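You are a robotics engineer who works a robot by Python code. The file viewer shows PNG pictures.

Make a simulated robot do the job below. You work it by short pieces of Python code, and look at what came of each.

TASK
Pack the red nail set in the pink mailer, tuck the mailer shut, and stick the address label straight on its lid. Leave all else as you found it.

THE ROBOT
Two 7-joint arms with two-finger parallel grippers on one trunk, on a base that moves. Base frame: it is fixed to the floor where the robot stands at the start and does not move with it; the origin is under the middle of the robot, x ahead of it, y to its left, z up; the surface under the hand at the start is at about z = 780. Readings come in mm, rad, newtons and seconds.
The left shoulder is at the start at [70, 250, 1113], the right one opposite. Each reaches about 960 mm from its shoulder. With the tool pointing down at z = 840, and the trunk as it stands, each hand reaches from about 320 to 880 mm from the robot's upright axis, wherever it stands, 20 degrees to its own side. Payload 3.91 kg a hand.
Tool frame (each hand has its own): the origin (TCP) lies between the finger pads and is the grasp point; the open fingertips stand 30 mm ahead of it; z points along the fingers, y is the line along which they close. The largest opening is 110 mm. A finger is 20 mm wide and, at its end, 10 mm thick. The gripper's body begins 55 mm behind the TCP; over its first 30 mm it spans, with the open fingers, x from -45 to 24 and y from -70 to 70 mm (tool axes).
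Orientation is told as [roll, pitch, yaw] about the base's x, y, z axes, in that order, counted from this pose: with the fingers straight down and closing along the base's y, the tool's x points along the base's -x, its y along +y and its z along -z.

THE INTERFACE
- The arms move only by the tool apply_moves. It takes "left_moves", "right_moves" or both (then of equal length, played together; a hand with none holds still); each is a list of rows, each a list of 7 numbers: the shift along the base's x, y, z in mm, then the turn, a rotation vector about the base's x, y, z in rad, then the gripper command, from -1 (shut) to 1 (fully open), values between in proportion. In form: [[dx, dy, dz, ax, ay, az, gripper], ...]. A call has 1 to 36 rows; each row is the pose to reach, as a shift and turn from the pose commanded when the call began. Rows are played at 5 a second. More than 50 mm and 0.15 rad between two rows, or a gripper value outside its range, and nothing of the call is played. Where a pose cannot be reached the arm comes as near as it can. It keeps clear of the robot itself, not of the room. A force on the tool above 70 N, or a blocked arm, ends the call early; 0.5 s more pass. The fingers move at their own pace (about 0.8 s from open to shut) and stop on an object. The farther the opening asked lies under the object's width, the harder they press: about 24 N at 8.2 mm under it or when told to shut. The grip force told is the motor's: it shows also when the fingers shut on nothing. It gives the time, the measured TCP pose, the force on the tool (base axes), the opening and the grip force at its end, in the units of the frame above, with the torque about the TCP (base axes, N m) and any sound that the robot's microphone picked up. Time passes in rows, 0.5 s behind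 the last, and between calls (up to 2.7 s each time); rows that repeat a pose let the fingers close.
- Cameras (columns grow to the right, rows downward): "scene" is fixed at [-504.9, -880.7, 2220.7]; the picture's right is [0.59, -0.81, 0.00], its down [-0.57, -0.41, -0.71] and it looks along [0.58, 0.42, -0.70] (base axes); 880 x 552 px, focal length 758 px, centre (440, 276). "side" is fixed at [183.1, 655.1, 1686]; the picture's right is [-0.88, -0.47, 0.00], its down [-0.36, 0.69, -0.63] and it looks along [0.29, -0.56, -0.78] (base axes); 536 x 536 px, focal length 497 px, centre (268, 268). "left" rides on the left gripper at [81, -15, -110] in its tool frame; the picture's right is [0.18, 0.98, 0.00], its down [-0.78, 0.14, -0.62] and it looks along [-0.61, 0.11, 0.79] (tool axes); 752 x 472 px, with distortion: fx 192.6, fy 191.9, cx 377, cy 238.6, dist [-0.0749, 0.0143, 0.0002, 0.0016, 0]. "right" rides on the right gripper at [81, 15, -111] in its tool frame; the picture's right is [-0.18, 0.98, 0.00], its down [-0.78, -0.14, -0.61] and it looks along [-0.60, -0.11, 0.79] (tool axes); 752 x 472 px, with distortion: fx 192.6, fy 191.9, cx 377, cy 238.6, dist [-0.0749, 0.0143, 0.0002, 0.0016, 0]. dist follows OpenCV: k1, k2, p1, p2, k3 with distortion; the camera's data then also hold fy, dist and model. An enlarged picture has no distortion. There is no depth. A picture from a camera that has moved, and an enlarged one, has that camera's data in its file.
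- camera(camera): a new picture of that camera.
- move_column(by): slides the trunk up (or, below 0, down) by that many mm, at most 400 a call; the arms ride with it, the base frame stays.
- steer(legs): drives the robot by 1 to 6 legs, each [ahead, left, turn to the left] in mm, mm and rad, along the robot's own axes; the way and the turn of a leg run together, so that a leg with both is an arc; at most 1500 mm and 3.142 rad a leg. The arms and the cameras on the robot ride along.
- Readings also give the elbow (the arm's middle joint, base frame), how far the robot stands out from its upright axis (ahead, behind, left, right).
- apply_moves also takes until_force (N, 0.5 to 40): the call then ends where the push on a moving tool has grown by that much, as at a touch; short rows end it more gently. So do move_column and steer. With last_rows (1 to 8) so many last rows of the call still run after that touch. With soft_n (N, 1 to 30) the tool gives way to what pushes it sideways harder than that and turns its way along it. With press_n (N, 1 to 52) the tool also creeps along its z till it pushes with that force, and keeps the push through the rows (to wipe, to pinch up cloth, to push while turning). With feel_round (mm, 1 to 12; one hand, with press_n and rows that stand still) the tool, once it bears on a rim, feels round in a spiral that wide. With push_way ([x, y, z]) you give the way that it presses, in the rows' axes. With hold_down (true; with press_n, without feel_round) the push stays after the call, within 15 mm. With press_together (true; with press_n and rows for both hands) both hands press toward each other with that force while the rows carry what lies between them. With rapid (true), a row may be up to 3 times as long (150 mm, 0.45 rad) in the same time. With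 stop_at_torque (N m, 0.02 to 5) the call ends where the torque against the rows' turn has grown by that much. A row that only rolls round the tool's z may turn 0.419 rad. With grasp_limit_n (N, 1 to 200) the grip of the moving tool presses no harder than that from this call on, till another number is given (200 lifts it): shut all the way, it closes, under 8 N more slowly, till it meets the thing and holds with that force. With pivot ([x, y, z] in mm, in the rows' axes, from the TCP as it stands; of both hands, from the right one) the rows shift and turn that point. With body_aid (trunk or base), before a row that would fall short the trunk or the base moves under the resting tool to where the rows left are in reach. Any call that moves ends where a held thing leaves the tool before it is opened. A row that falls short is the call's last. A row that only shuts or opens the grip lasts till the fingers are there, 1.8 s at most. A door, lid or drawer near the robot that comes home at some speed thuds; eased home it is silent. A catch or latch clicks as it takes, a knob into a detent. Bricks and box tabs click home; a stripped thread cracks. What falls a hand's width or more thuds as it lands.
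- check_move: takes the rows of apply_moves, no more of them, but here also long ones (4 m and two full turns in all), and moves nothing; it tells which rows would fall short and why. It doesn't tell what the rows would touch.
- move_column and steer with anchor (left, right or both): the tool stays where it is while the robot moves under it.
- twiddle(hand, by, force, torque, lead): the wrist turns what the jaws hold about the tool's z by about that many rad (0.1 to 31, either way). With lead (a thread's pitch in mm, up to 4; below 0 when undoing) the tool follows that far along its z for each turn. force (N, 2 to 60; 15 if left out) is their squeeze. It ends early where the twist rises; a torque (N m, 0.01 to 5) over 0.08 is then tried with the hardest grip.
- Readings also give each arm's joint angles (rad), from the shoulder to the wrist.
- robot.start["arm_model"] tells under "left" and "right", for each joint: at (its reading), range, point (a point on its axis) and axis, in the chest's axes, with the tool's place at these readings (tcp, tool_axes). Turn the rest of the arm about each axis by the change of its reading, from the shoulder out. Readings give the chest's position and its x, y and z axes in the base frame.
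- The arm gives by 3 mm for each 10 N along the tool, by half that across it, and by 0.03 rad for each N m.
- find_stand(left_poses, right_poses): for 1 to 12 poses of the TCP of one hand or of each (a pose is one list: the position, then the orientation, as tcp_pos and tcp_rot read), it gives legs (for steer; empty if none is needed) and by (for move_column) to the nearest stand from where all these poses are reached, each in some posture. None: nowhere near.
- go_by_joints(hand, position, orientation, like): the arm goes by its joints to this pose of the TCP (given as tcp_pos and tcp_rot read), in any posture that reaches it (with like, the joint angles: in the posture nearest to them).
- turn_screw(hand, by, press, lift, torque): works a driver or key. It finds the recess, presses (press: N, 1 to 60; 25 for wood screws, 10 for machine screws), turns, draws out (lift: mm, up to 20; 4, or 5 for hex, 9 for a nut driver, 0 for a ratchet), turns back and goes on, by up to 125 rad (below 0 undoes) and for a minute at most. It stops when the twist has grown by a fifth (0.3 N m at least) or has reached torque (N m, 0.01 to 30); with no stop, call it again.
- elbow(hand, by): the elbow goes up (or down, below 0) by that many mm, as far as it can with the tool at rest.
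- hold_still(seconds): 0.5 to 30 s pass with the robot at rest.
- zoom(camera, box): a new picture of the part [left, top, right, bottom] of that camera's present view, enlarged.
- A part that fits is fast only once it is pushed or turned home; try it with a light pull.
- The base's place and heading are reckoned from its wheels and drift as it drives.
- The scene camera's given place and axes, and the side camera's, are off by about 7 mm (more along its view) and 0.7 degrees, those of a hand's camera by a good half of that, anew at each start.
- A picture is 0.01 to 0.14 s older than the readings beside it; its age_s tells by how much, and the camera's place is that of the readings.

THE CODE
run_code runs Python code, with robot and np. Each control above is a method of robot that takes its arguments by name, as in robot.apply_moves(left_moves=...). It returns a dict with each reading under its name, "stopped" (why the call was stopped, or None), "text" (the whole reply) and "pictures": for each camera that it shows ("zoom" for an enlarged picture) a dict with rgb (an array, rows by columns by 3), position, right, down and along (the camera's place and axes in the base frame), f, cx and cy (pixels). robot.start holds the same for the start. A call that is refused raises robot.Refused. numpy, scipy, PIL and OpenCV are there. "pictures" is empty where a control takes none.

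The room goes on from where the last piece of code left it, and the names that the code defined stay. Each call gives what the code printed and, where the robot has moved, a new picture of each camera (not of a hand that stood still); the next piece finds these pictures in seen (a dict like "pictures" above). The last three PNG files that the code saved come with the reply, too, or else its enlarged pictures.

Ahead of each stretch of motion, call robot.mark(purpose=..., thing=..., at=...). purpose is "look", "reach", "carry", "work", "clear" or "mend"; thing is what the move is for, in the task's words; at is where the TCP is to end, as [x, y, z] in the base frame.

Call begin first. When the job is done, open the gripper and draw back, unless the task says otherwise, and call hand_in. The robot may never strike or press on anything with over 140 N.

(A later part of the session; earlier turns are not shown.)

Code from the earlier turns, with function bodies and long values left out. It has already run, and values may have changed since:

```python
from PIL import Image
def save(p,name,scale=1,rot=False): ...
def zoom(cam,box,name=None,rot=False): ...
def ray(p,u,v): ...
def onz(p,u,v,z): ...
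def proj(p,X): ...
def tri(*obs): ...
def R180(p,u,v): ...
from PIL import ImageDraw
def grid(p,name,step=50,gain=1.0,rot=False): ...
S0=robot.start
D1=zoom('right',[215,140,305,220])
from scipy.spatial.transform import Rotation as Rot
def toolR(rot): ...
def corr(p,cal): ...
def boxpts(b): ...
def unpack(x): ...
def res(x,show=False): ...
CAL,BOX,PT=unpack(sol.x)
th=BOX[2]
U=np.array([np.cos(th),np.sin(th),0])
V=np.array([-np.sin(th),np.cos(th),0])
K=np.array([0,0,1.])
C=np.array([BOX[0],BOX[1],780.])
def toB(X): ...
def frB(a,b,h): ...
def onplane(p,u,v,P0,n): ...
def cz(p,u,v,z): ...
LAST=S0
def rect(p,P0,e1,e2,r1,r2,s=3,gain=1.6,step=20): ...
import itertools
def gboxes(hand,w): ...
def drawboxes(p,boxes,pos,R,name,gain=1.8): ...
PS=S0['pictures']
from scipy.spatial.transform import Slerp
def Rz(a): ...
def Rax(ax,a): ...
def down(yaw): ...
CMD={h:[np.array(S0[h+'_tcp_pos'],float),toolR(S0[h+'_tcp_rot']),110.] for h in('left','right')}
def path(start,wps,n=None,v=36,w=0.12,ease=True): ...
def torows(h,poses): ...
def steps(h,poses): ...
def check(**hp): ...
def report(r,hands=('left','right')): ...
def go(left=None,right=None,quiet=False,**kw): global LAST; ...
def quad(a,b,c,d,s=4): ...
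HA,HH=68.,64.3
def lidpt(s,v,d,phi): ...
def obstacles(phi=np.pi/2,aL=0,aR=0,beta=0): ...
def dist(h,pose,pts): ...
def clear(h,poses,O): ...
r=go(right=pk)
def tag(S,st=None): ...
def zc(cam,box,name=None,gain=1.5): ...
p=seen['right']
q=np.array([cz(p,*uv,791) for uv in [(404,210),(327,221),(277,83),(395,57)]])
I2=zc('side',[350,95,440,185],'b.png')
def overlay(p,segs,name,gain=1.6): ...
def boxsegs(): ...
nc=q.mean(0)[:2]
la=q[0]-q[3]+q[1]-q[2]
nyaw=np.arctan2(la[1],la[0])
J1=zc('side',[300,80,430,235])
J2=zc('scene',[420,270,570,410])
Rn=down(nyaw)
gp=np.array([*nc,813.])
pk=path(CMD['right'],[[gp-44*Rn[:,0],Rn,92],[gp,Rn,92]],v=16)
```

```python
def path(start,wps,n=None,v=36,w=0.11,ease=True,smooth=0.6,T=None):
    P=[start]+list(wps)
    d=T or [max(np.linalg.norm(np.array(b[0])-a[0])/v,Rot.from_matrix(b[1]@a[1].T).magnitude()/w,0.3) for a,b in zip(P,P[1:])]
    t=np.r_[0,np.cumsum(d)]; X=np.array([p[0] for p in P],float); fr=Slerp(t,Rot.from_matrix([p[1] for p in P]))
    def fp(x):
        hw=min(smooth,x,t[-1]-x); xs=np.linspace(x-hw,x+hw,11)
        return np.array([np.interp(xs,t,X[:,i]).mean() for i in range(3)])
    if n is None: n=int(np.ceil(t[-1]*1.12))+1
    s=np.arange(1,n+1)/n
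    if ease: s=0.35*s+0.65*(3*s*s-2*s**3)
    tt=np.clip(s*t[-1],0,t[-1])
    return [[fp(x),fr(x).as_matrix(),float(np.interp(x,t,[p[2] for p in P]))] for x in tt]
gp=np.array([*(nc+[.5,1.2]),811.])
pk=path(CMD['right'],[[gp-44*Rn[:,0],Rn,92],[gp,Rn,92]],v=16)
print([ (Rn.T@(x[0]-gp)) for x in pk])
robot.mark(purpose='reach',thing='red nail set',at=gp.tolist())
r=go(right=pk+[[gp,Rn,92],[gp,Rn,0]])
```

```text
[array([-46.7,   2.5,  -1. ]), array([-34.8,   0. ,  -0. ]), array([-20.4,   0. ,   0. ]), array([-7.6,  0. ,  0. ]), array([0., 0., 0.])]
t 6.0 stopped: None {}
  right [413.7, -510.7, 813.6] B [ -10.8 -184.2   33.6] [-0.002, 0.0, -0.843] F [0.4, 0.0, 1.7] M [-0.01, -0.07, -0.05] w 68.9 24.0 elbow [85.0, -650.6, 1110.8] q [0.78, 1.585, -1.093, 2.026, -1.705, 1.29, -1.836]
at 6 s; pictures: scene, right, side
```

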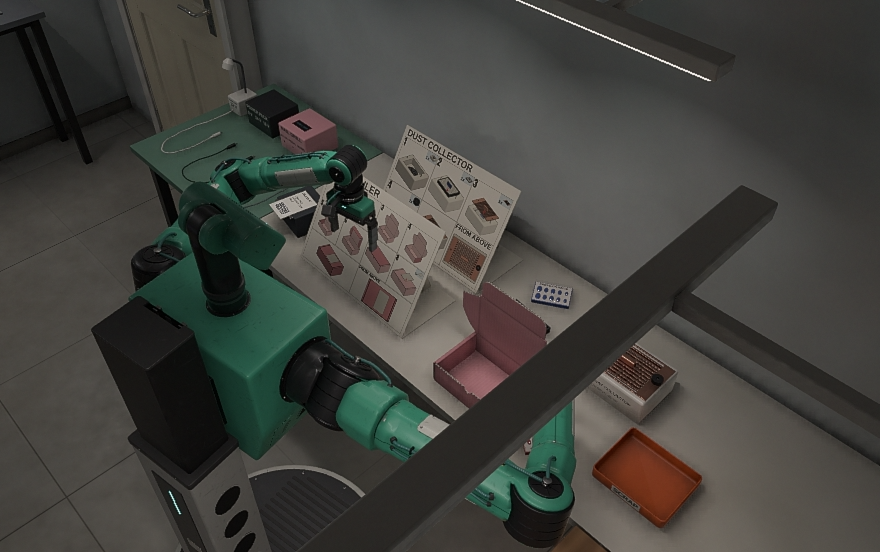

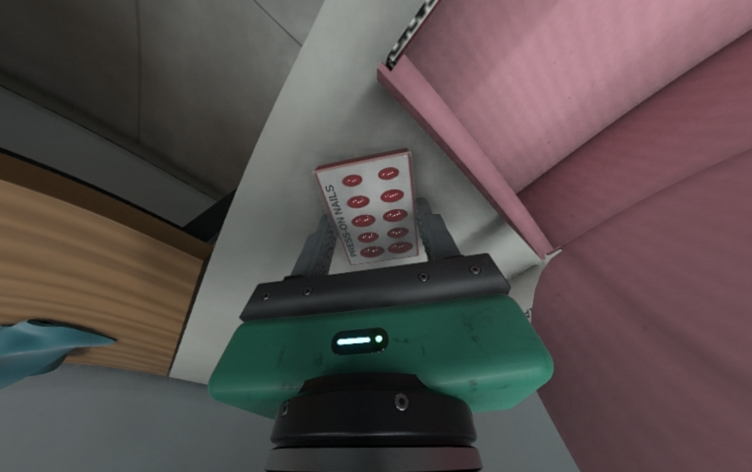

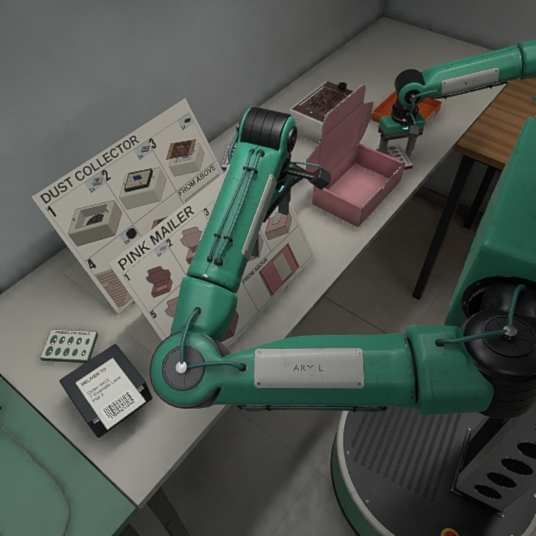

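```python
tag(seen); p=seen['right']; t=np.array(LAST['right_tcp_pos'])
print([Rn.T@(cz(p,*uv,791)-t) for uv in [(314,168),(411,149)]])
CMD['right'][0]=CMD['right'][0]+[-.7,0,2.7]
Rp=down(th)
pl=path(CMD['right'],[[frB(-11,-184,112),Rn,0],[frB(-10,-130,128),down(-.62),0],[frB(2,-25,122),Rp,0],[frB(6,0,90),Rp,0],[frB(6,0,42),Rp,0]],v=32)
print(steps('right',pl),clear('right',pl,obstacles())); c=check(right=pl); print(c)
if 'every row' in c:
    robot.mark(purpose='carry',thing='red nail set',at=frB(6,0,36.5).tolist())
    r=go(right=pl)
    if not r['stopped']:
        r=go(right=[[frB(6,0,h),Rp,0] for h in(40,38,36.5,35.5)],until_force=3)
```

```text
[array([ 50.2, -33.8,  22.6]), array([50.1, 34. , 22.6])]
(14, np.float64(28.1), 0.118) {'walls': (33.2, 0, 6), 'lid': (15.5, 6, 11), 'tuck': (17.0, 6, 11), 'flapL': (57.0, 5, 12), 'flapR': (25.8, 6, 6), 'card': (196.2, 5, 13)}
every row is in reach
t 9.2 stopped: None {}
  right [459.4, -332.5, 819.7] B [ 4.8 -0.9 39.7] [0.002, 0.002, -0.17] F [-0.7, -0.7, -0.8] M [0.01, 0.0, 0.01] w 68.9 24.0 elbow [213.2, -611.4, 1015.4] q [0.925, 1.168, -1.107, 2.133, -1.847, 1.578, -2.068]
t 10.6 stopped: stopped in row 4 (right hand): the force on the tool changed by as much as was asked; the commanded pose now lies on the row's line, as far along as the tool got {}
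  right [460.9, -332.2, 816.7] B [ 6.2 -0.3 36.7] [0.002, 0.002, -0.17] F [-0.8, 0.1, 0.5] M [-0.06, -0.02, -0.07] w 68.9 23.3 elbow [213.0, -606.3, 1012.2] q [0.918, 1.164, -1.112, 2.126, -1.857, 1.571, -2.07]
at 11 s; pictures: scene, right, side
```

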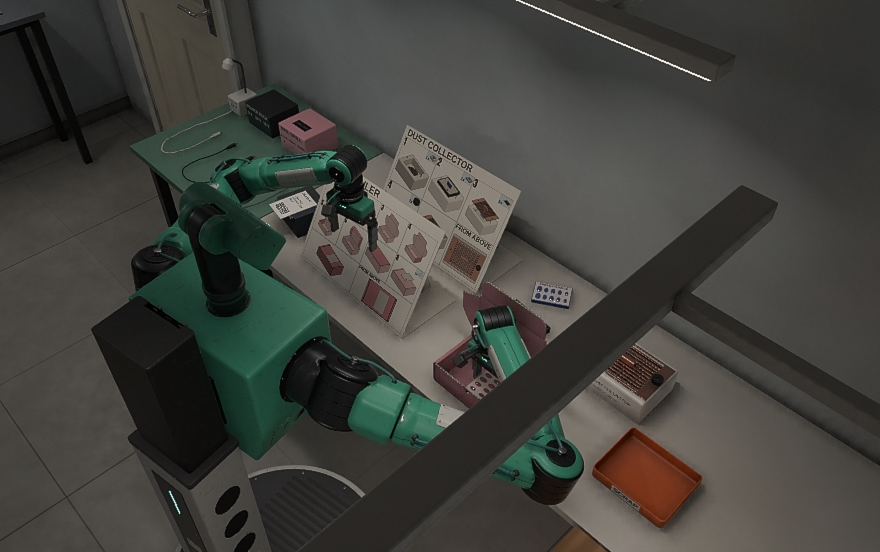

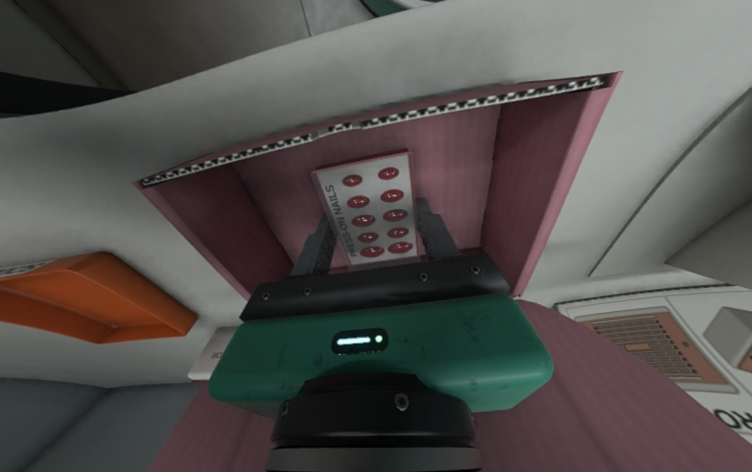

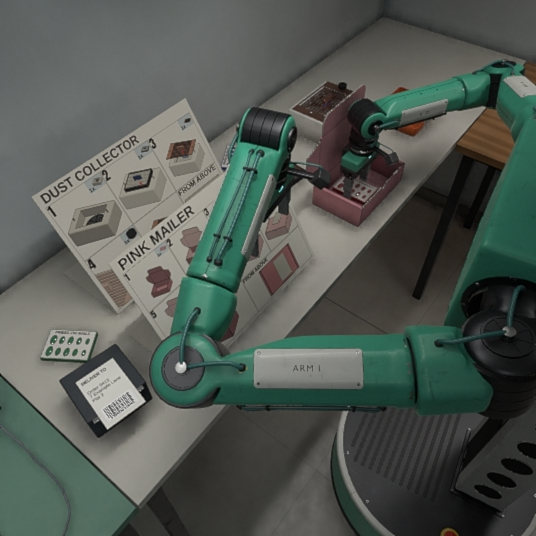

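```python
K1=zc('right',[440,60,640,310],'a.png',2.6); K2=zc('right',[125,150,330,310],'b.png',2.6); K3=zc('right',[250,90,450,170],'c.png',2.2)
print(toB(cz(tag(seen)['right'],623,71,843)),toB(cz(seen['right'],133,182,843)))
```

```text
[-69.2 106.   63. ] [ -68.9 -108.3   63. ]
at 11 s; pictures: a.png, b.png, c.png
```

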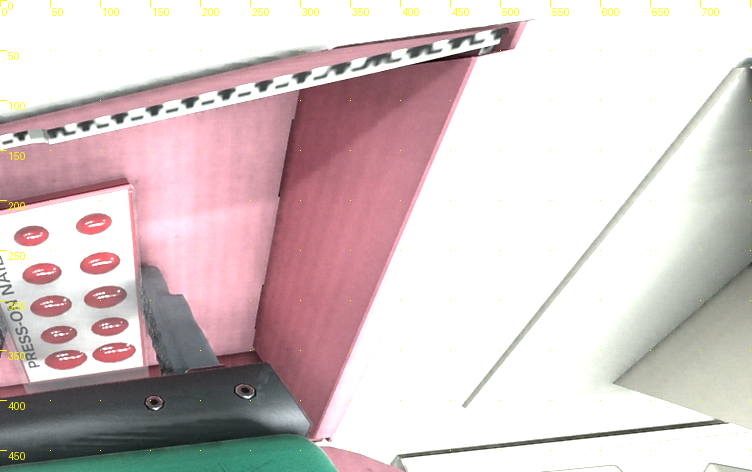

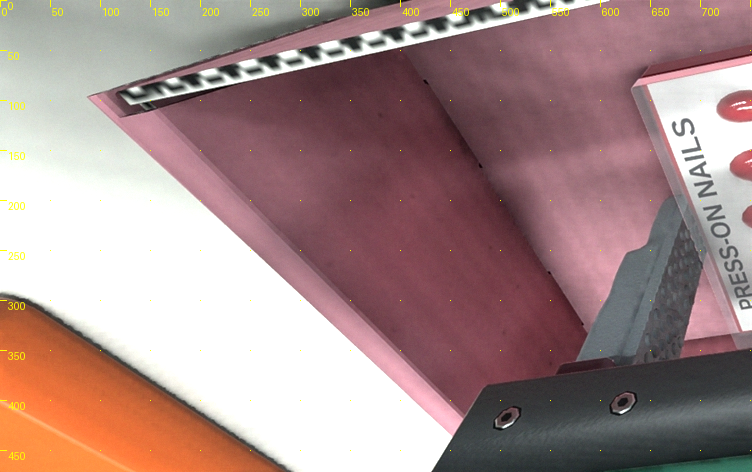

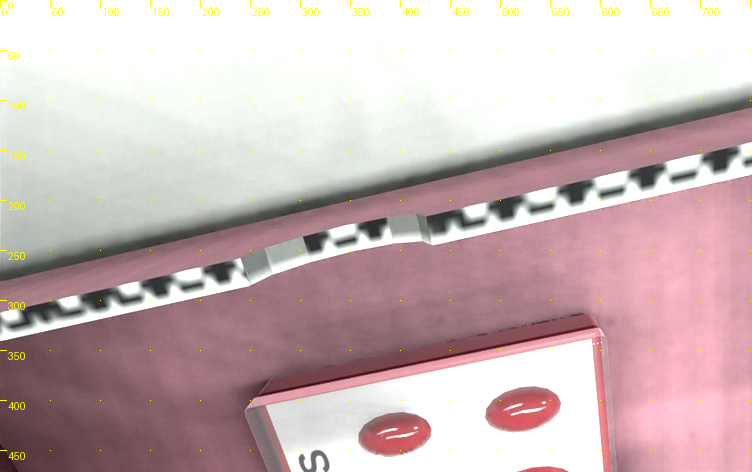

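```python
rad=np.radians
def fork(h,al,w,r=35,ht=163,tau=10,lead=0,off=0):
    s=1 if h=='left' else -1
    f=s*V*np.cos(rad(al))-U*np.sin(rad(al))
    f2=s*V*np.cos(rad(al+lead))-U*np.sin(rad(al+lead))
    z=-K*np.cos(rad(tau))-f2*np.sin(rad(tau))
    x=s*(f2*np.cos(rad(tau))-K*np.sin(rad(tau))); y=np.cross(z,x)
    tip=frB(HA,s*98.5,ht)+r*f+off*y
    return [tip-30*z,np.array([x,y,z]).T,w]
def surf(h,pose):
    pts=[]
    for i,b in enumerate(gboxes(h,pose[2])):
        if i==8: pts+=[(45*np.cos(a),45*np.sin(a),z) for a in np.linspace(0,6.28,24) for z in np.linspace(*b[2],12)]
        else: pts+=list(itertools.product(*[np.linspace(*x,6) for x in b]))
    return pose[0]+np.array(pts)@pose[1].T
def hh(L,R_): return min((dist('left',l,surf('right',r))[0],j) for j,(l,r) in enumerate(zip(L,R_)))
for al in (0,45,90,105,115):
    l,r_=fork('left',al,3),fork('right',al,3); O=obstacles(aL=rad(al),aR=rad(al))
    print(al,clear('left',[l],O),clear('right',[r_],O),hh([l],[r_]))
CMD['left'][0]=np.array(LAST['left_tcp_pos'],float)
st=[CMD['right'][0],Rp,84]
Rr=[st]+path(st,[[frB(2,-5,120),Rp,84],[frB(-15,-90,205),down(th-.9),50],fork('right',0,28,r=48,ht=205,off=-25),fork('right',0,28,r=42,ht=200)],n=21)
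Lr=path(CMD['left'],[[frB(-30,260,248),down(-1.0),60],fork('left',0,28,r=52,ht=208,off=-30),fork('left',0,28,r=42,ht=200)],n=22)
O=obstacles()
print(steps('right',Rr),clear('right',Rr,O)); print(steps('left',Lr),clear('left',Lr,O)); print(hh(Lr,Rr))
print(check(left=Lr+[fork('left',a,3) for a in range(0,121,10)],right=Rr+[fork('right',a,3) for a in range(0,121,10)]))
```

```text
0 {'walls': (102.7, 0, 0), 'lid': (24.7, 0, 0), 'tuck': (29.6, 6, 0), 'flapL': (1.5, 1, 0), 'flapR': (219.0, 6, 0), 'card': (37.0, 7, 0)} {'walls': (102.7, 0, 0), 'lid': (24.7, 0, 0), 'tuck': (33.1, 3, 0), 'flapL': (190.3, 7, 0), 'flapR': (1.5, 1, 0), 'card': (312.1, 7, 0)} (164.0, 0)
45 {'walls': (99.1, 1, 0), 'lid': (23.8, 1, 0), 'tuck': (26.3, 6, 0), 'flapL': (1.5, 1, 0), 'flapR': (199.0, 6, 0), 'card': (76.7, 5, 0)} {'walls': (99.1, 1, 0), 'lid': (23.8, 1, 0), 'tuck': (32.0, 3, 0), 'flapL': (199.8, 4, 0), 'flapR': (1.5, 1, 0), 'card': (322.0, 7, 0)} (156.8, 0)
90 {'walls': (98.3, 0, 0), 'lid': (23.7, 0, 0), 'tuck': (16.1, 6, 0), 'flapL': (1.5, 0, 0), 'flapR': (153.6, 4, 0), 'card': (116.0, 4, 0)} {'walls': (98.3, 0, 0), 'lid': (23.7, 0, 0), 'tuck': (29.6, 3, 0), 'flapL': (153.6, 4, 0), 'flapR': (1.5, 1, 0), 'card': (301.7, 5, 0)} (77.0, 0)
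105 {'walls': (98.3, 0, 0), 'lid': (20.0, 1, 0), 'tuck': (13.8, 6, 0), 'flapL': (1.5, 1, 0), 'flapR': (131.1, 4, 0), 'card': (131.5, 4, 0)} {'walls': (98.3, 0, 0), 'lid': (20.0, 1, 0), 'tuck': (17.9, 4, 0), 'flapL': (131.1, 4, 0), 'flapR': (1.5, 1, 0), 'card': (289.8, 4, 0)} (39.8, 0)
115 {'walls': (98.9, 0, 0), 'lid': (16.6, 1, 0), 'tuck': (6.6, 4, 0), 'flapL': (1.5, 1, 0), 'flapR': (118.6, 4, 0), 'card': (142.6, 4, 0)} {'walls': (98.9, 0, 0), 'lid': (16.6, 1, 0), 'tuck': (6.6, 4, 0), 'flapL': (118.6, 4, 0), 'flapR': (1.5, 1, 0), 'card': (278.7, 5, 0)} (20.9, 0)
(22, np.float64(23.5), 0.122) {'walls': (41.9, 3, 2), 'lid': (15.3, 8, 0), 'tuck': (16.8, 8, 0), 'flapL': (57.0, 5, 0), 'flapR': (19.9, 0, 17), 'card': (196.5, 5, 0)}
(22, np.float64(18.3), 0.112) {'walls': (140.4, 1, 21), 'lid': (34.2, 0, 21), 'tuck': (38.3, 0, 21), 'flapL': (24.0, 0, 20), 'flapR': (229.8, 1, 21), 'card': (52.5, 0, 14)}
(170.0, 14)
right hand would fall short: row 33, 34, 35 (row 33: joint 7 at its end (1 is at the shoulder); short by 2.0 mm and 2.251 rad; another posture of the arm reaches the last pose; with body_aid the robot looks for a place from which the rows are in reach)
at 11 s; pictures: scene, side
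```

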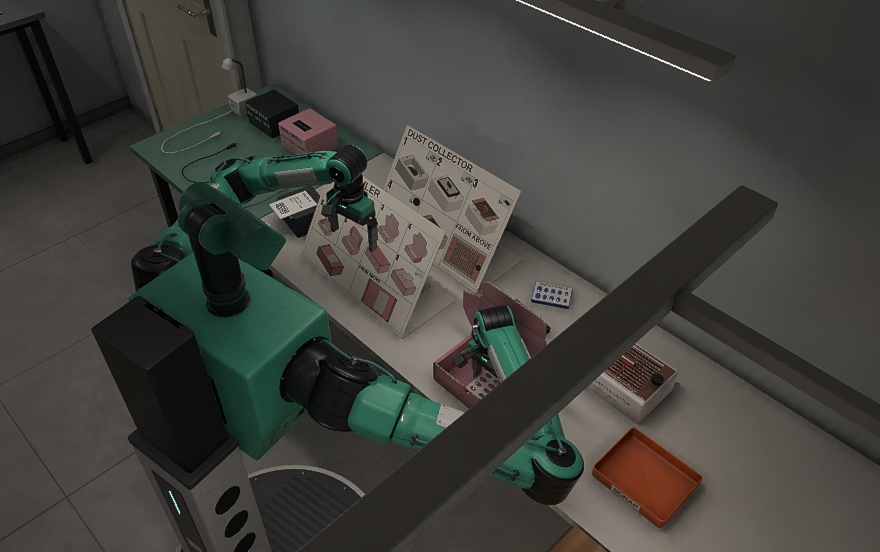

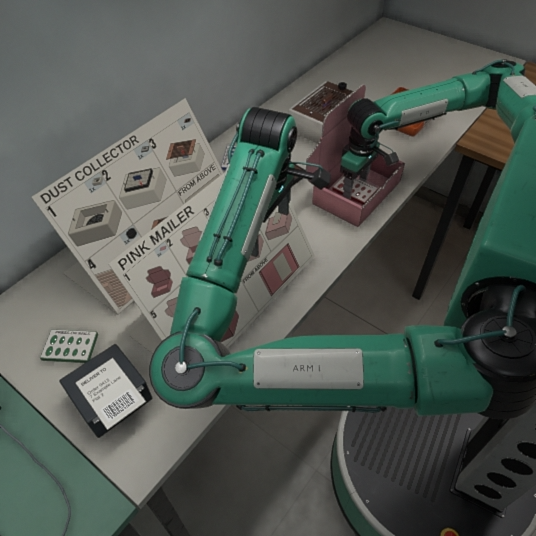

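```python
robot.mark(purpose='clear',thing='red nail set',at=CMD['right'][0].tolist())
r=go(right=[st],quiet=True)
Rr=path(CMD['right'],[[frB(2,-5,120),Rp,84],[frB(-15,-90,205),down(th-.9),50],fork('right',0,28,r=48,ht=205,off=-25),fork('right',0,28,r=42,ht=200)],n=20)
Lr=path(CMD['left'],[[frB(-30,260,248),down(-1.0),60],fork('left',0,28,r=52,ht=208,off=-30),fork('left',0,28,r=42,ht=200)],n=20)
print(steps('right',Rr),steps('left',Lr))
robot.mark(purpose='reach',thing="pink mailer's side flaps",at=fork('right',0,3)[0].tolist())
r=go(left=Lr,right=Rr)
print(CMD['left'][0],CMD['right'][0])
```

```text
(20, np.float64(24.5), 0.127) (20, np.float64(20.1), 0.123)
t 16.4 stopped: None {}
  left [545.4, -198.5, 1012.7] B [ 67.5 145.5 232.7] [-0.002, -0.175, -1.734] F [-0.1, 0.2, -0.3] M [-0.03, 0.03, -0.01] w 28.1 0.0 elbow [466.9, 187.9, 1128.4] q [1.595, -0.098, -1.361, 1.306, 1.595, -1.609, -0.325]
  right [495.9, -486.4, 1010.8] B [  66.2 -146.7  230.8] [-0.005, 0.177, -1.728] F [0.0, -1.0, 0.3] M [-0.01, 0.0, 0.02] w 27.9 0.0 elbow [156.8, -641.1, 1086.4] q [1.136, 1.382, -0.843, 1.826, -1.424, 1.782, -0.962]
[ 545.9 -198.3 1009.5] [ 497.8 -485.8 1009.5]
at 16 s; pictures: scene, right, left, side
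```

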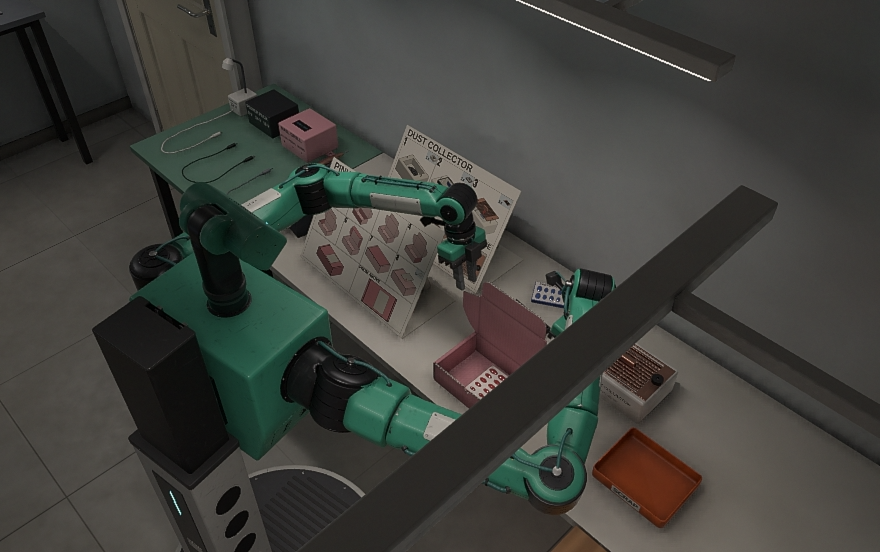

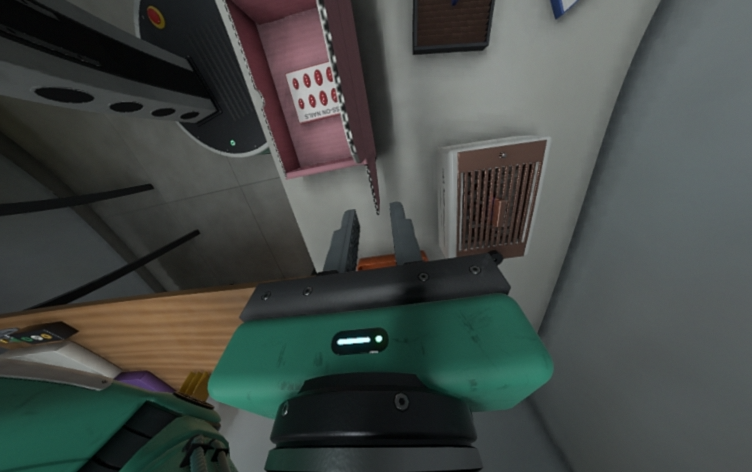

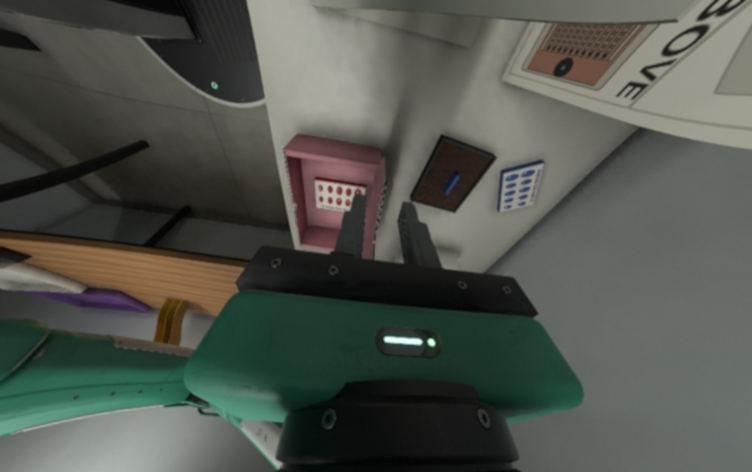

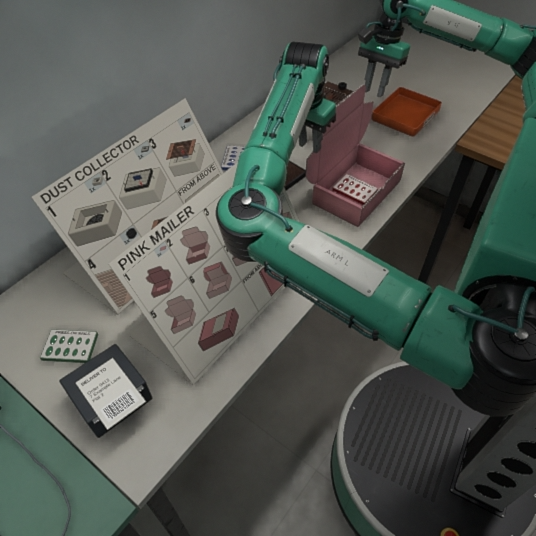

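```python
def lidsegs(phi=90,aL=0,aR=0,beta=0):
    phi,aL,aR,beta=rad([phi,aL,aR,beta]); S=[]
    for s_,al in((1,aL),(-1,aR)):
        S.append([lidpt(s,s_*(98.5+r*np.cos(al)),r*np.sin(al),phi) for s,r in[(4,0),(5,8),(15,21),(35,37),(58,52.5),(109,52.5),(128,0)]])
    S.append([lidpt(134+r*np.cos(beta),v,r*np.sin(beta),phi) for v,r in[(95,0),(95,38),(89,51),(75,56.5),(-75,56.5),(-89,51),(-95,38),(-95,0),(95,0)]])
    return S
M1=zc('right',[270,90,450,250]); overlay(M1,boxsegs()+lidsegs(),'a.png')
M2=zc('left',[270,120,450,270]); overlay(M2,boxsegs()+lidsegs(),'b.png')
M3=zc('side',[130,215,290,365],'c.png')
for h,p in(('right',M1),('left',M2)):
    s=1 if h=='right' else -1
    print(h,p['position'],p['toolR'].T@(p['position']-np.array(LAST[h+'_tcp_pos'])))
```

```text
right [ 521.7 -428.4 1132.1] [  81.8   15.8 -108.6]
left [ 546.1  -98.1 1108. ] [  81.2  -15.8 -111. ]
at 16 s; pictures: a.png, b.png, c.png
```

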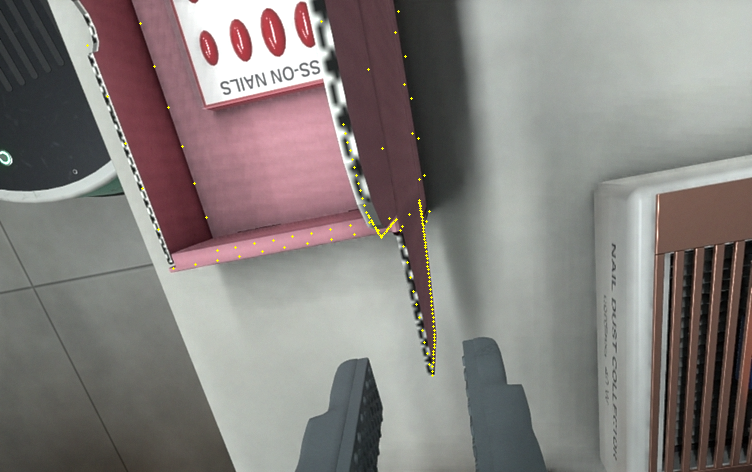

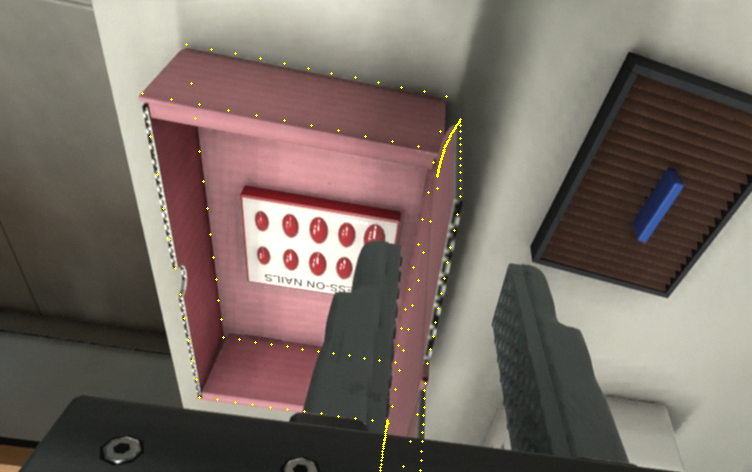

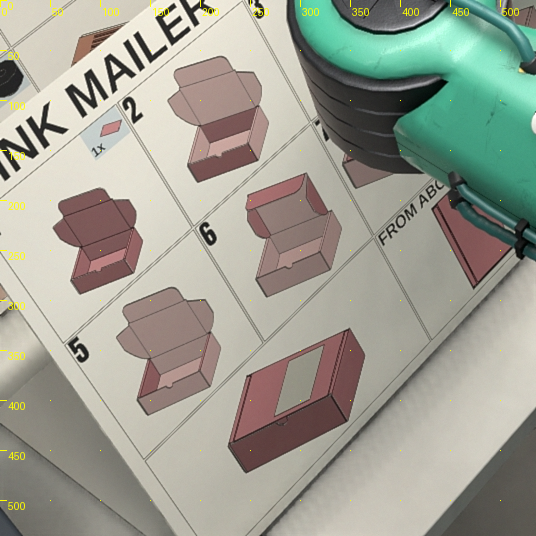

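```python
CMD['left'][0]=CMD['left'][0]+[-.4,-.2,3.2]; CMD['right'][0]=CMD['right'][0]+[-1,-.4,.5]
P={h:path(CMD[h],[fork(h,0,22)],n=4)+[fork(h,0,22),fork(h,0,2.)] for h in('left','right')}
robot.mark(purpose='reach',thing="pink mailer's side flaps",at=fork('right',0,3)[0].tolist())
r=go(**P)
als=115*(lambda s:.4*s+.6*(3*s*s-2*s**3))(np.arange(1,23)/22)
FP={h:[fork(h,a,2.) for a in als] for h in('left','right')}
print(steps('left',FP['left']),check(**FP))
```

```text
t 18.2 stopped: None {}
  left [544.2, -204.6, 970.5] B [ 67.3 139.3 190.5] [-0.005, -0.169, -1.731] F [0.5, 0.4, 0.3] M [-0.11, -0.02, 0.0] w 2.1 23.6 elbow [463.5, 188.8, 1103.0] q [1.536, -0.108, -1.4, 1.306, 1.548, -1.567, -0.325]
  right [499.4, -478.6, 971.1] B [  68.4 -138.4  191.1] [-0.005, 0.175, -1.738] F [-0.9, -2.0, 1.8] M [-0.02, -0.03, -0.03] w 2.0 24.0 elbow [153.2, -641.8, 1083.8] q [1.068, 1.388, -0.874, 1.848, -1.457, 1.691, -0.956]
(22, np.float64(4.8), 0.118) every row is in reach
at 18 s; pictures: scene, right, left, side
```

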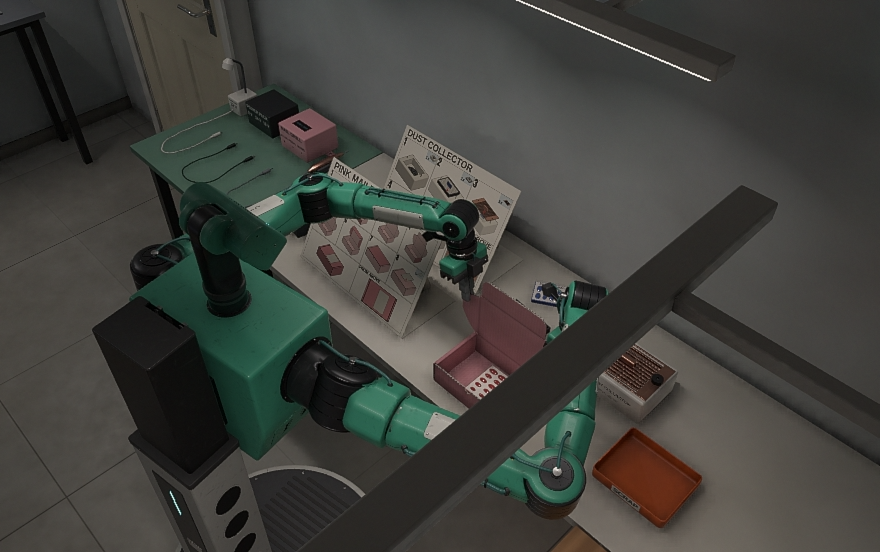

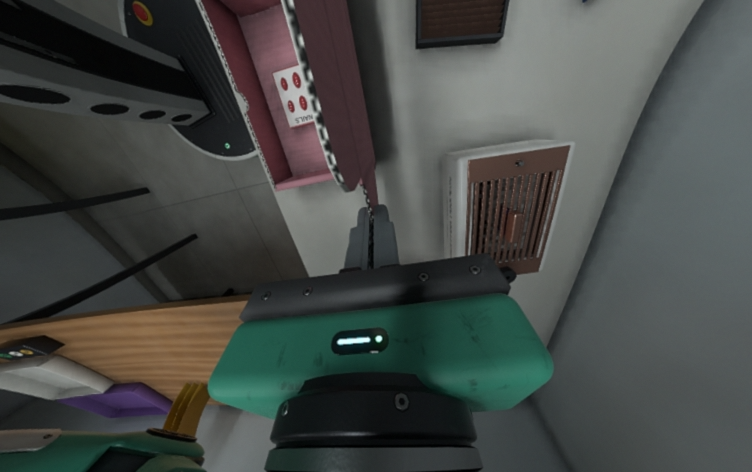

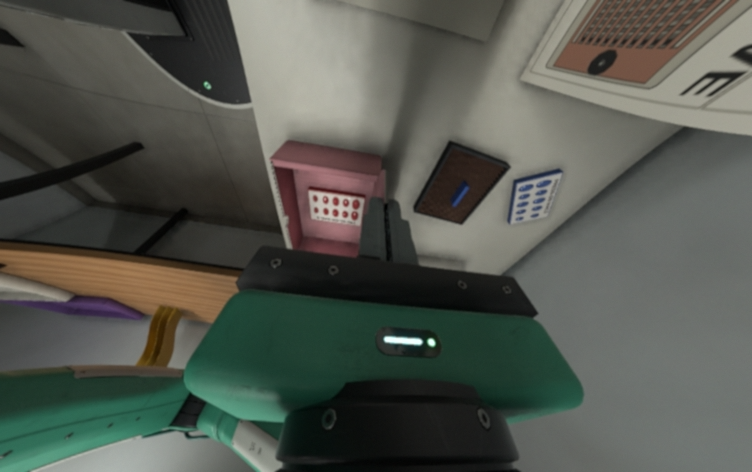

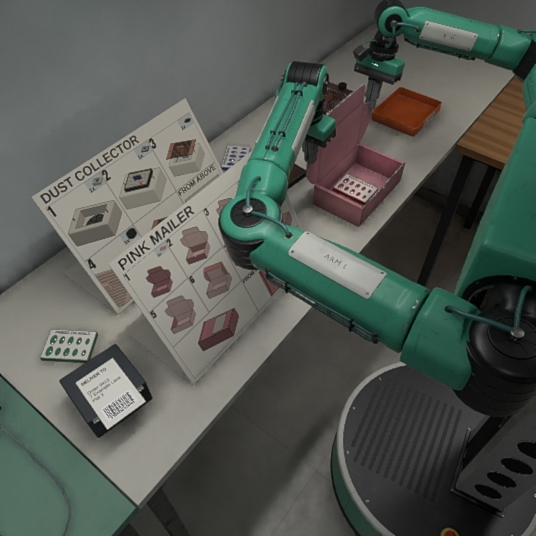

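```python
robot.mark(purpose='work',thing="pink mailer's side flaps",at=fork('right',115,3)[0].tolist())
r=go(**FP,until_force=16)
N1=zc('scene',[410,225,590,410],'a.png',1.8); N2=zc('side',[280,50,440,235],'b.png',1.6)
```

```text
t 23.1 stopped: None {}
  left [498.0, -255.3, 970.8] B [ 30.1  81.6 190.8] [-0.002, -0.169, 0.259] F [-1.1, -7.0, 0.1] M [-0.01, 0.09, -0.39] w 2.3 24.1 elbow [444.0, 106.9, 1120.0] q [1.583, -0.314, -1.456, 1.26, 1.379, -1.717, 1.81]
  right [472.4, -415.8, 971.2] B [ 31.4 -80.9 191.2] [-0.001, 0.17, 2.55] F [0.9, 7.5, -0.3] M [0.04, -0.06, 0.38] w 2.3 24.0 elbow [174.6, -633.3, 1074.9] q [1.101, 1.332, -0.902, 2.154, -1.719, 1.766, 1.34]
at 23 s; pictures: scene, right, left, side, a.png, b.png
```

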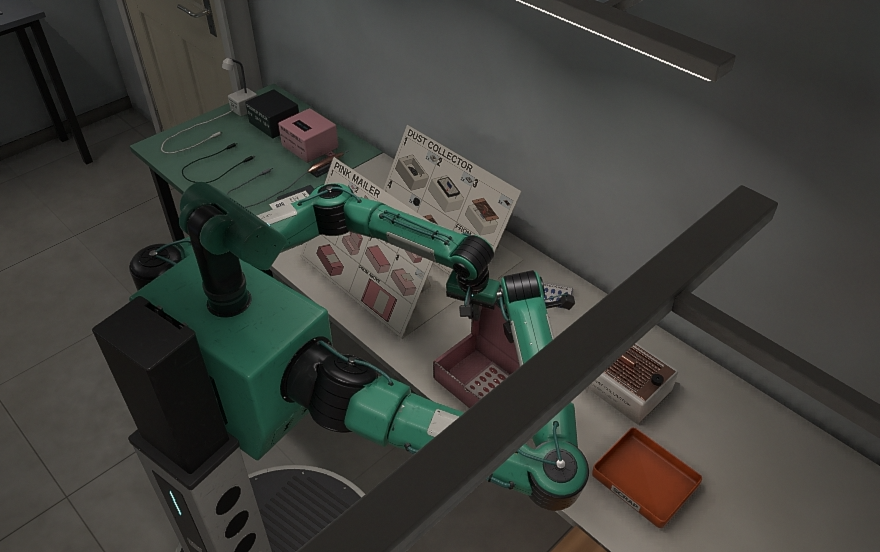

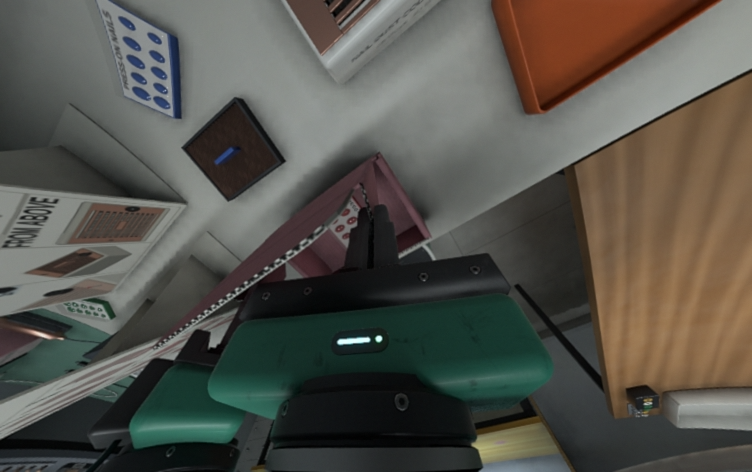

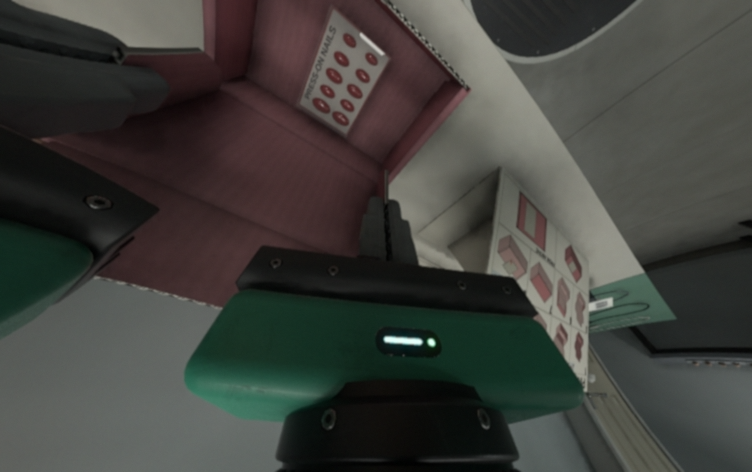

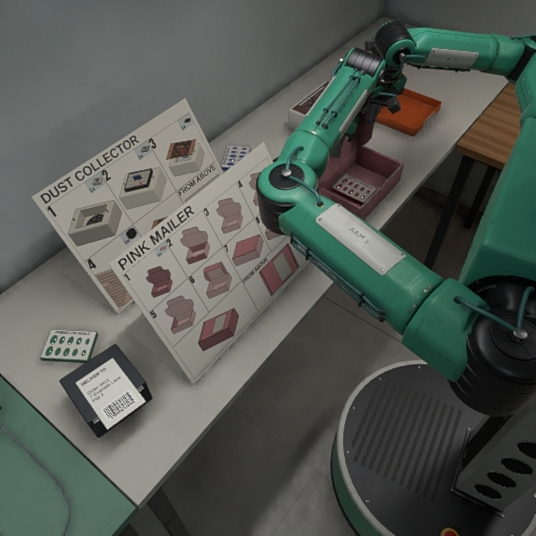

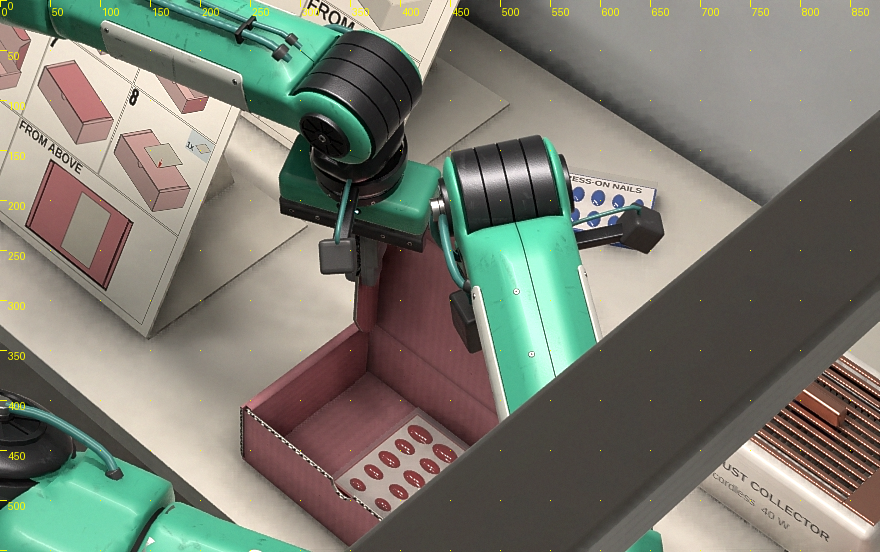

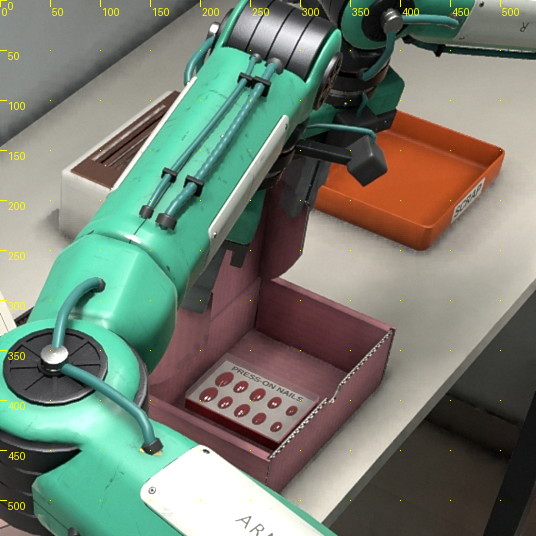

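```python
robot.mark(purpose='clear',thing="pink mailer's side flaps",at=fork('right',90,3)[0].tolist())
P={h:[fork(h,a,w) for a,w in zip((113,109,104,98,93,90),(20,30,40,40,40,40))] for h in('left','right')}
r=go(**P)
N1=zc('left',[130,30,500,290],'a.png',2.2); N2=zc('right',[170,110,470,300],'b.png',2)
```

```text
t 24.8 stopped: None {}
  left [497.7, -237.4, 971.6] B [ 26.9  99.2 191.6] [-0.001, -0.175, -0.167] F [0.3, 1.1, 0.6] M [0.05, -0.04, -0.03] w 40.4 0.6 elbow [456.7, 140.0, 1120.2] q [1.583, -0.229, -1.461, 1.377, 1.386, -1.651, 1.422]
  right [465.9, -432.8, 972.4] B [ 27.8 -98.7 192.4] [-0.001, 0.166, 2.976] F [0.1, 0.2, -0.4] M [0.01, 0.01, 0.03] w 40.6 0.5 elbow [140.8, -642.9, 1088.7] q [1.068, 1.424, -0.885, 2.143, -1.658, 1.655, 0.845]
at 25 s; pictures: scene, right, left, side, a.png, b.png
```

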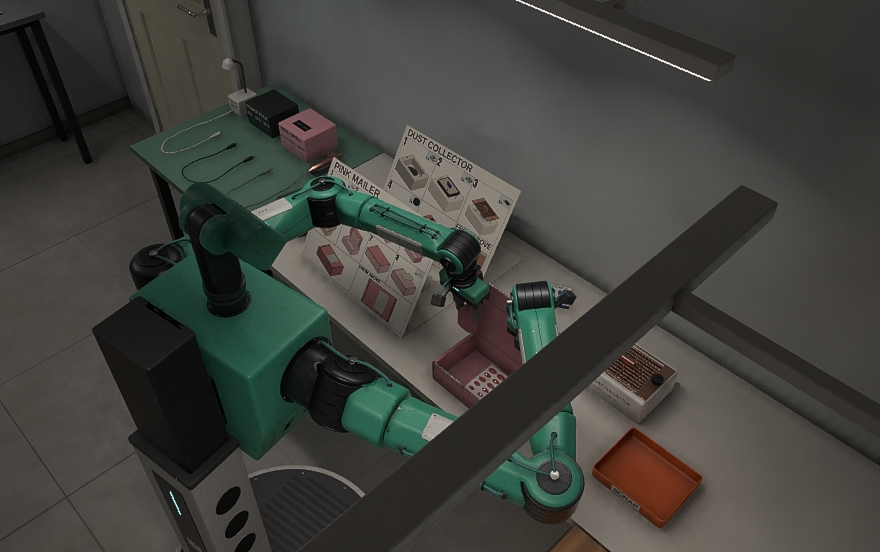

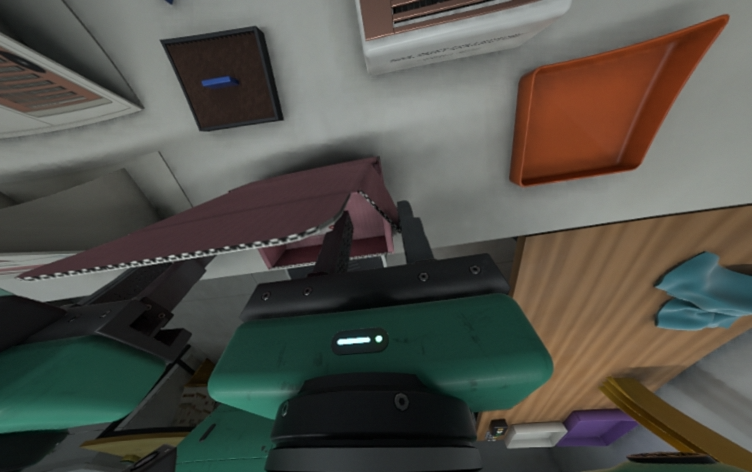

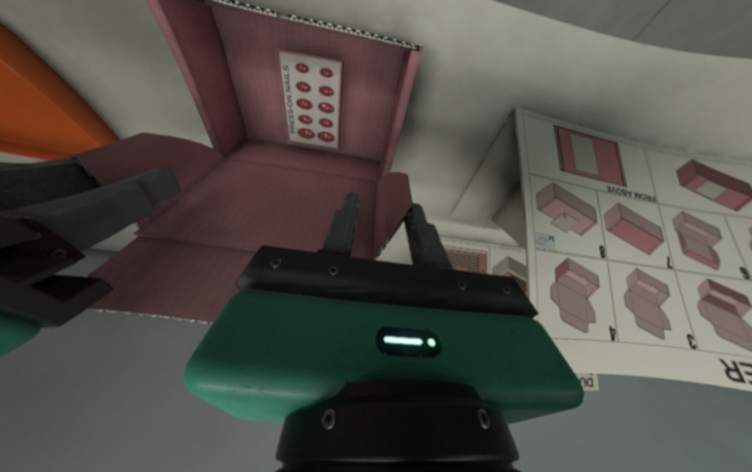

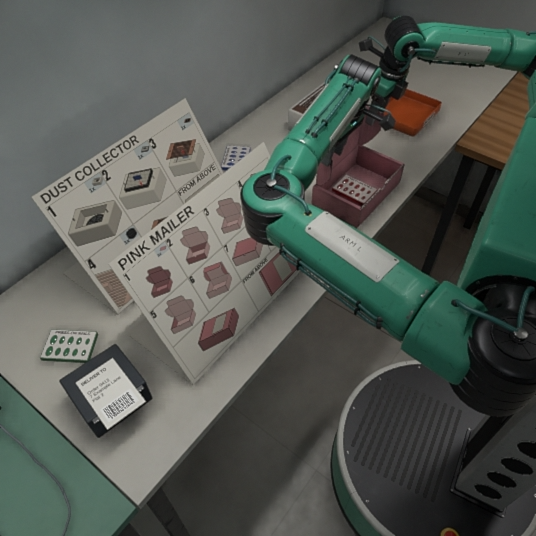

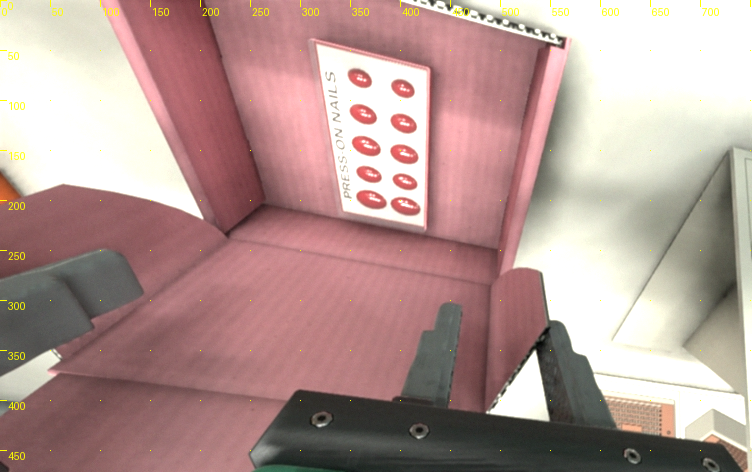

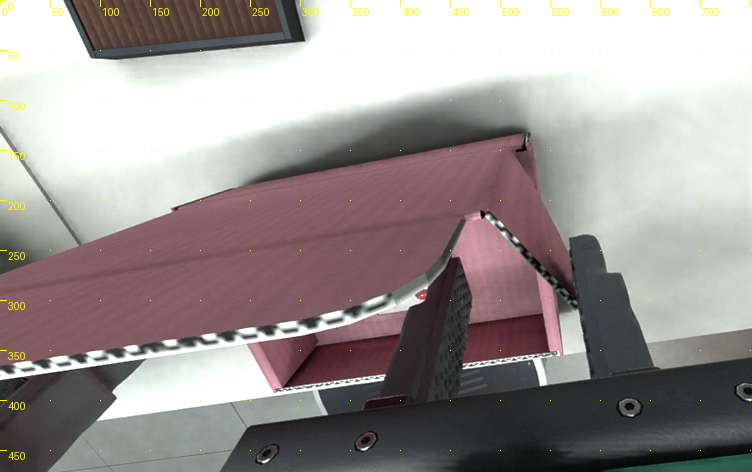

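```python
def setbox(cx,cy,t):
    global C,U,V,th
    th=t; U=np.array([np.cos(t),np.sin(t),0]); V=np.array([-np.sin(t),np.cos(t),0]); C=np.array([cx,cy,780.])
def flap(s_,s,r,al,phi): return lidpt(s,s_*(98.5+r*np.cos(rad(al))),r*np.sin(rad(al)),rad(phi))
overlay(N1,boxsegs()+lidsegs(90,62,62),'a.png',2.2); overlay(N2,boxsegs()+lidsegs(90,62,62),'b.png',2)
N3=zc('right',[345,180,435,260],'c.png',2.2)
print(toB(cz(N1,572,38,843)),toB(cz(N2,529,132,780)),toB(cz(N2,486,213,780+192)),toB(cz(N2,577,306,780+175)))
print(toB(cz(N1,490,410,780+192)),toB(cz(N1,547,327,780+173.5)),toB(cz(N1,541,272,780+122)))
print(LAST['text'])
```

```text
[-69.3 112.6  63. ] [  65.4 -104.8    0. ] [ 62. -95. 192.] [  19.  -117.5  175. ]
[ 56.6  99.4 192. ] [ 16.  117.1 173.5] [ 18.3 119.1 122. ]
time_s: 24.8
left_tcp_pos: [497.7, -237.4, 971.6]
left_tcp_rot: [-0.001, -0.175, -0.167]
left_contact_force: [0.3, 1.1, 0.6]
left_moment: [0.05, -0.04, -0.03]
left_grip_width: 40.4
left_gripper_force: 0.6
left_joint angles: [1.583, -0.229, -1.461, 1.377, 1.386, -1.651, 1.422]
left_elbow: [456.7, 140.0, 1120.2]
right_tcp_pos: [465.9, -432.8, 972.4]
right_tcp_rot: [-0.001, 0.166, 2.976]
right_contact_force: [0.1, 0.2, -0.4]
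right_moment: [0.01, 0.01, 0.03]
right_grip_width: 40.6
right_gripper_force: 0.5
right_joint angles: [1.068, 1.424, -0.885, 2.143, -1.658, 1.655, 0.845]
right_elbow: [140.8, -642.9, 1088.7]
left joints allow a turn about the tool's z of: [4.363, -1.571]
right joints allow a turn about the tool's z of: [2.094, -3.84]
trunk travel left (down, up): [-548.0, 392.0]
robot x, y, heading: [-1.6, 1.8, 0.003]
stands out: [549.0, 290.0, 319.0, 723.0]
chest position: [2.8, -1.7, 1113.4]
chest axes: [[1.0, 0.0, -0.0034], [0.0, 1.0, 0.0022], [0.0034, -0.0022, 1.0]]
at 25 s; pictures: a.png, b.png, c.png
```

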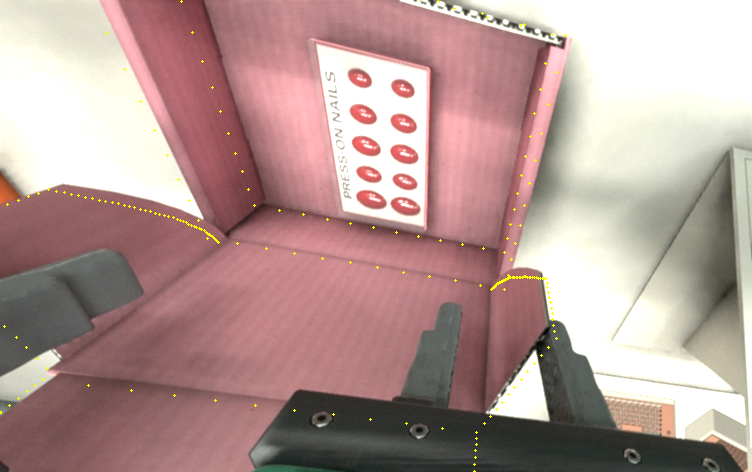

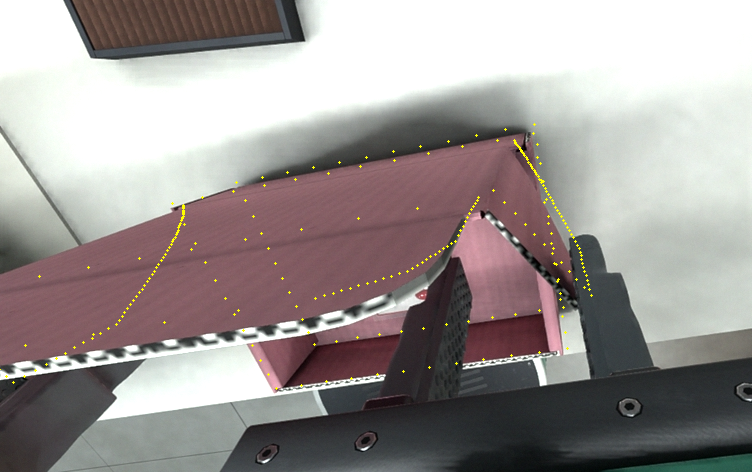

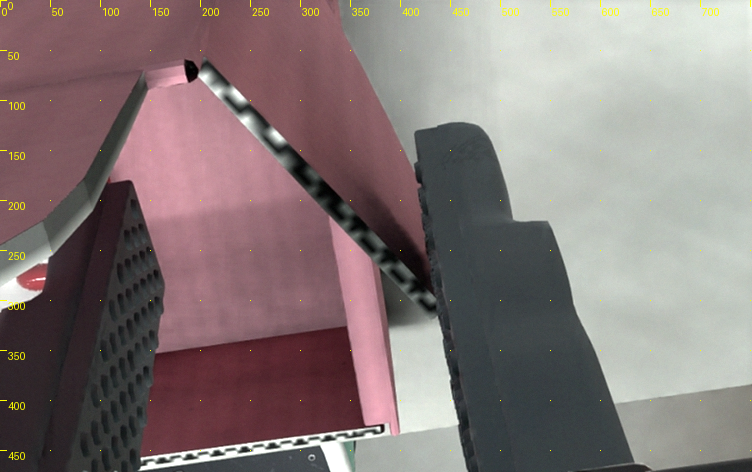

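```python
O1=zc('scene',[420,290,530,400]); grid(O1,'a.png',gain=2.2)
O2=zc('side',[315,135,415,235]); grid(O2,'b.png',gain=2)
```

```text
at 25 s; pictures: a.png, b.png
```

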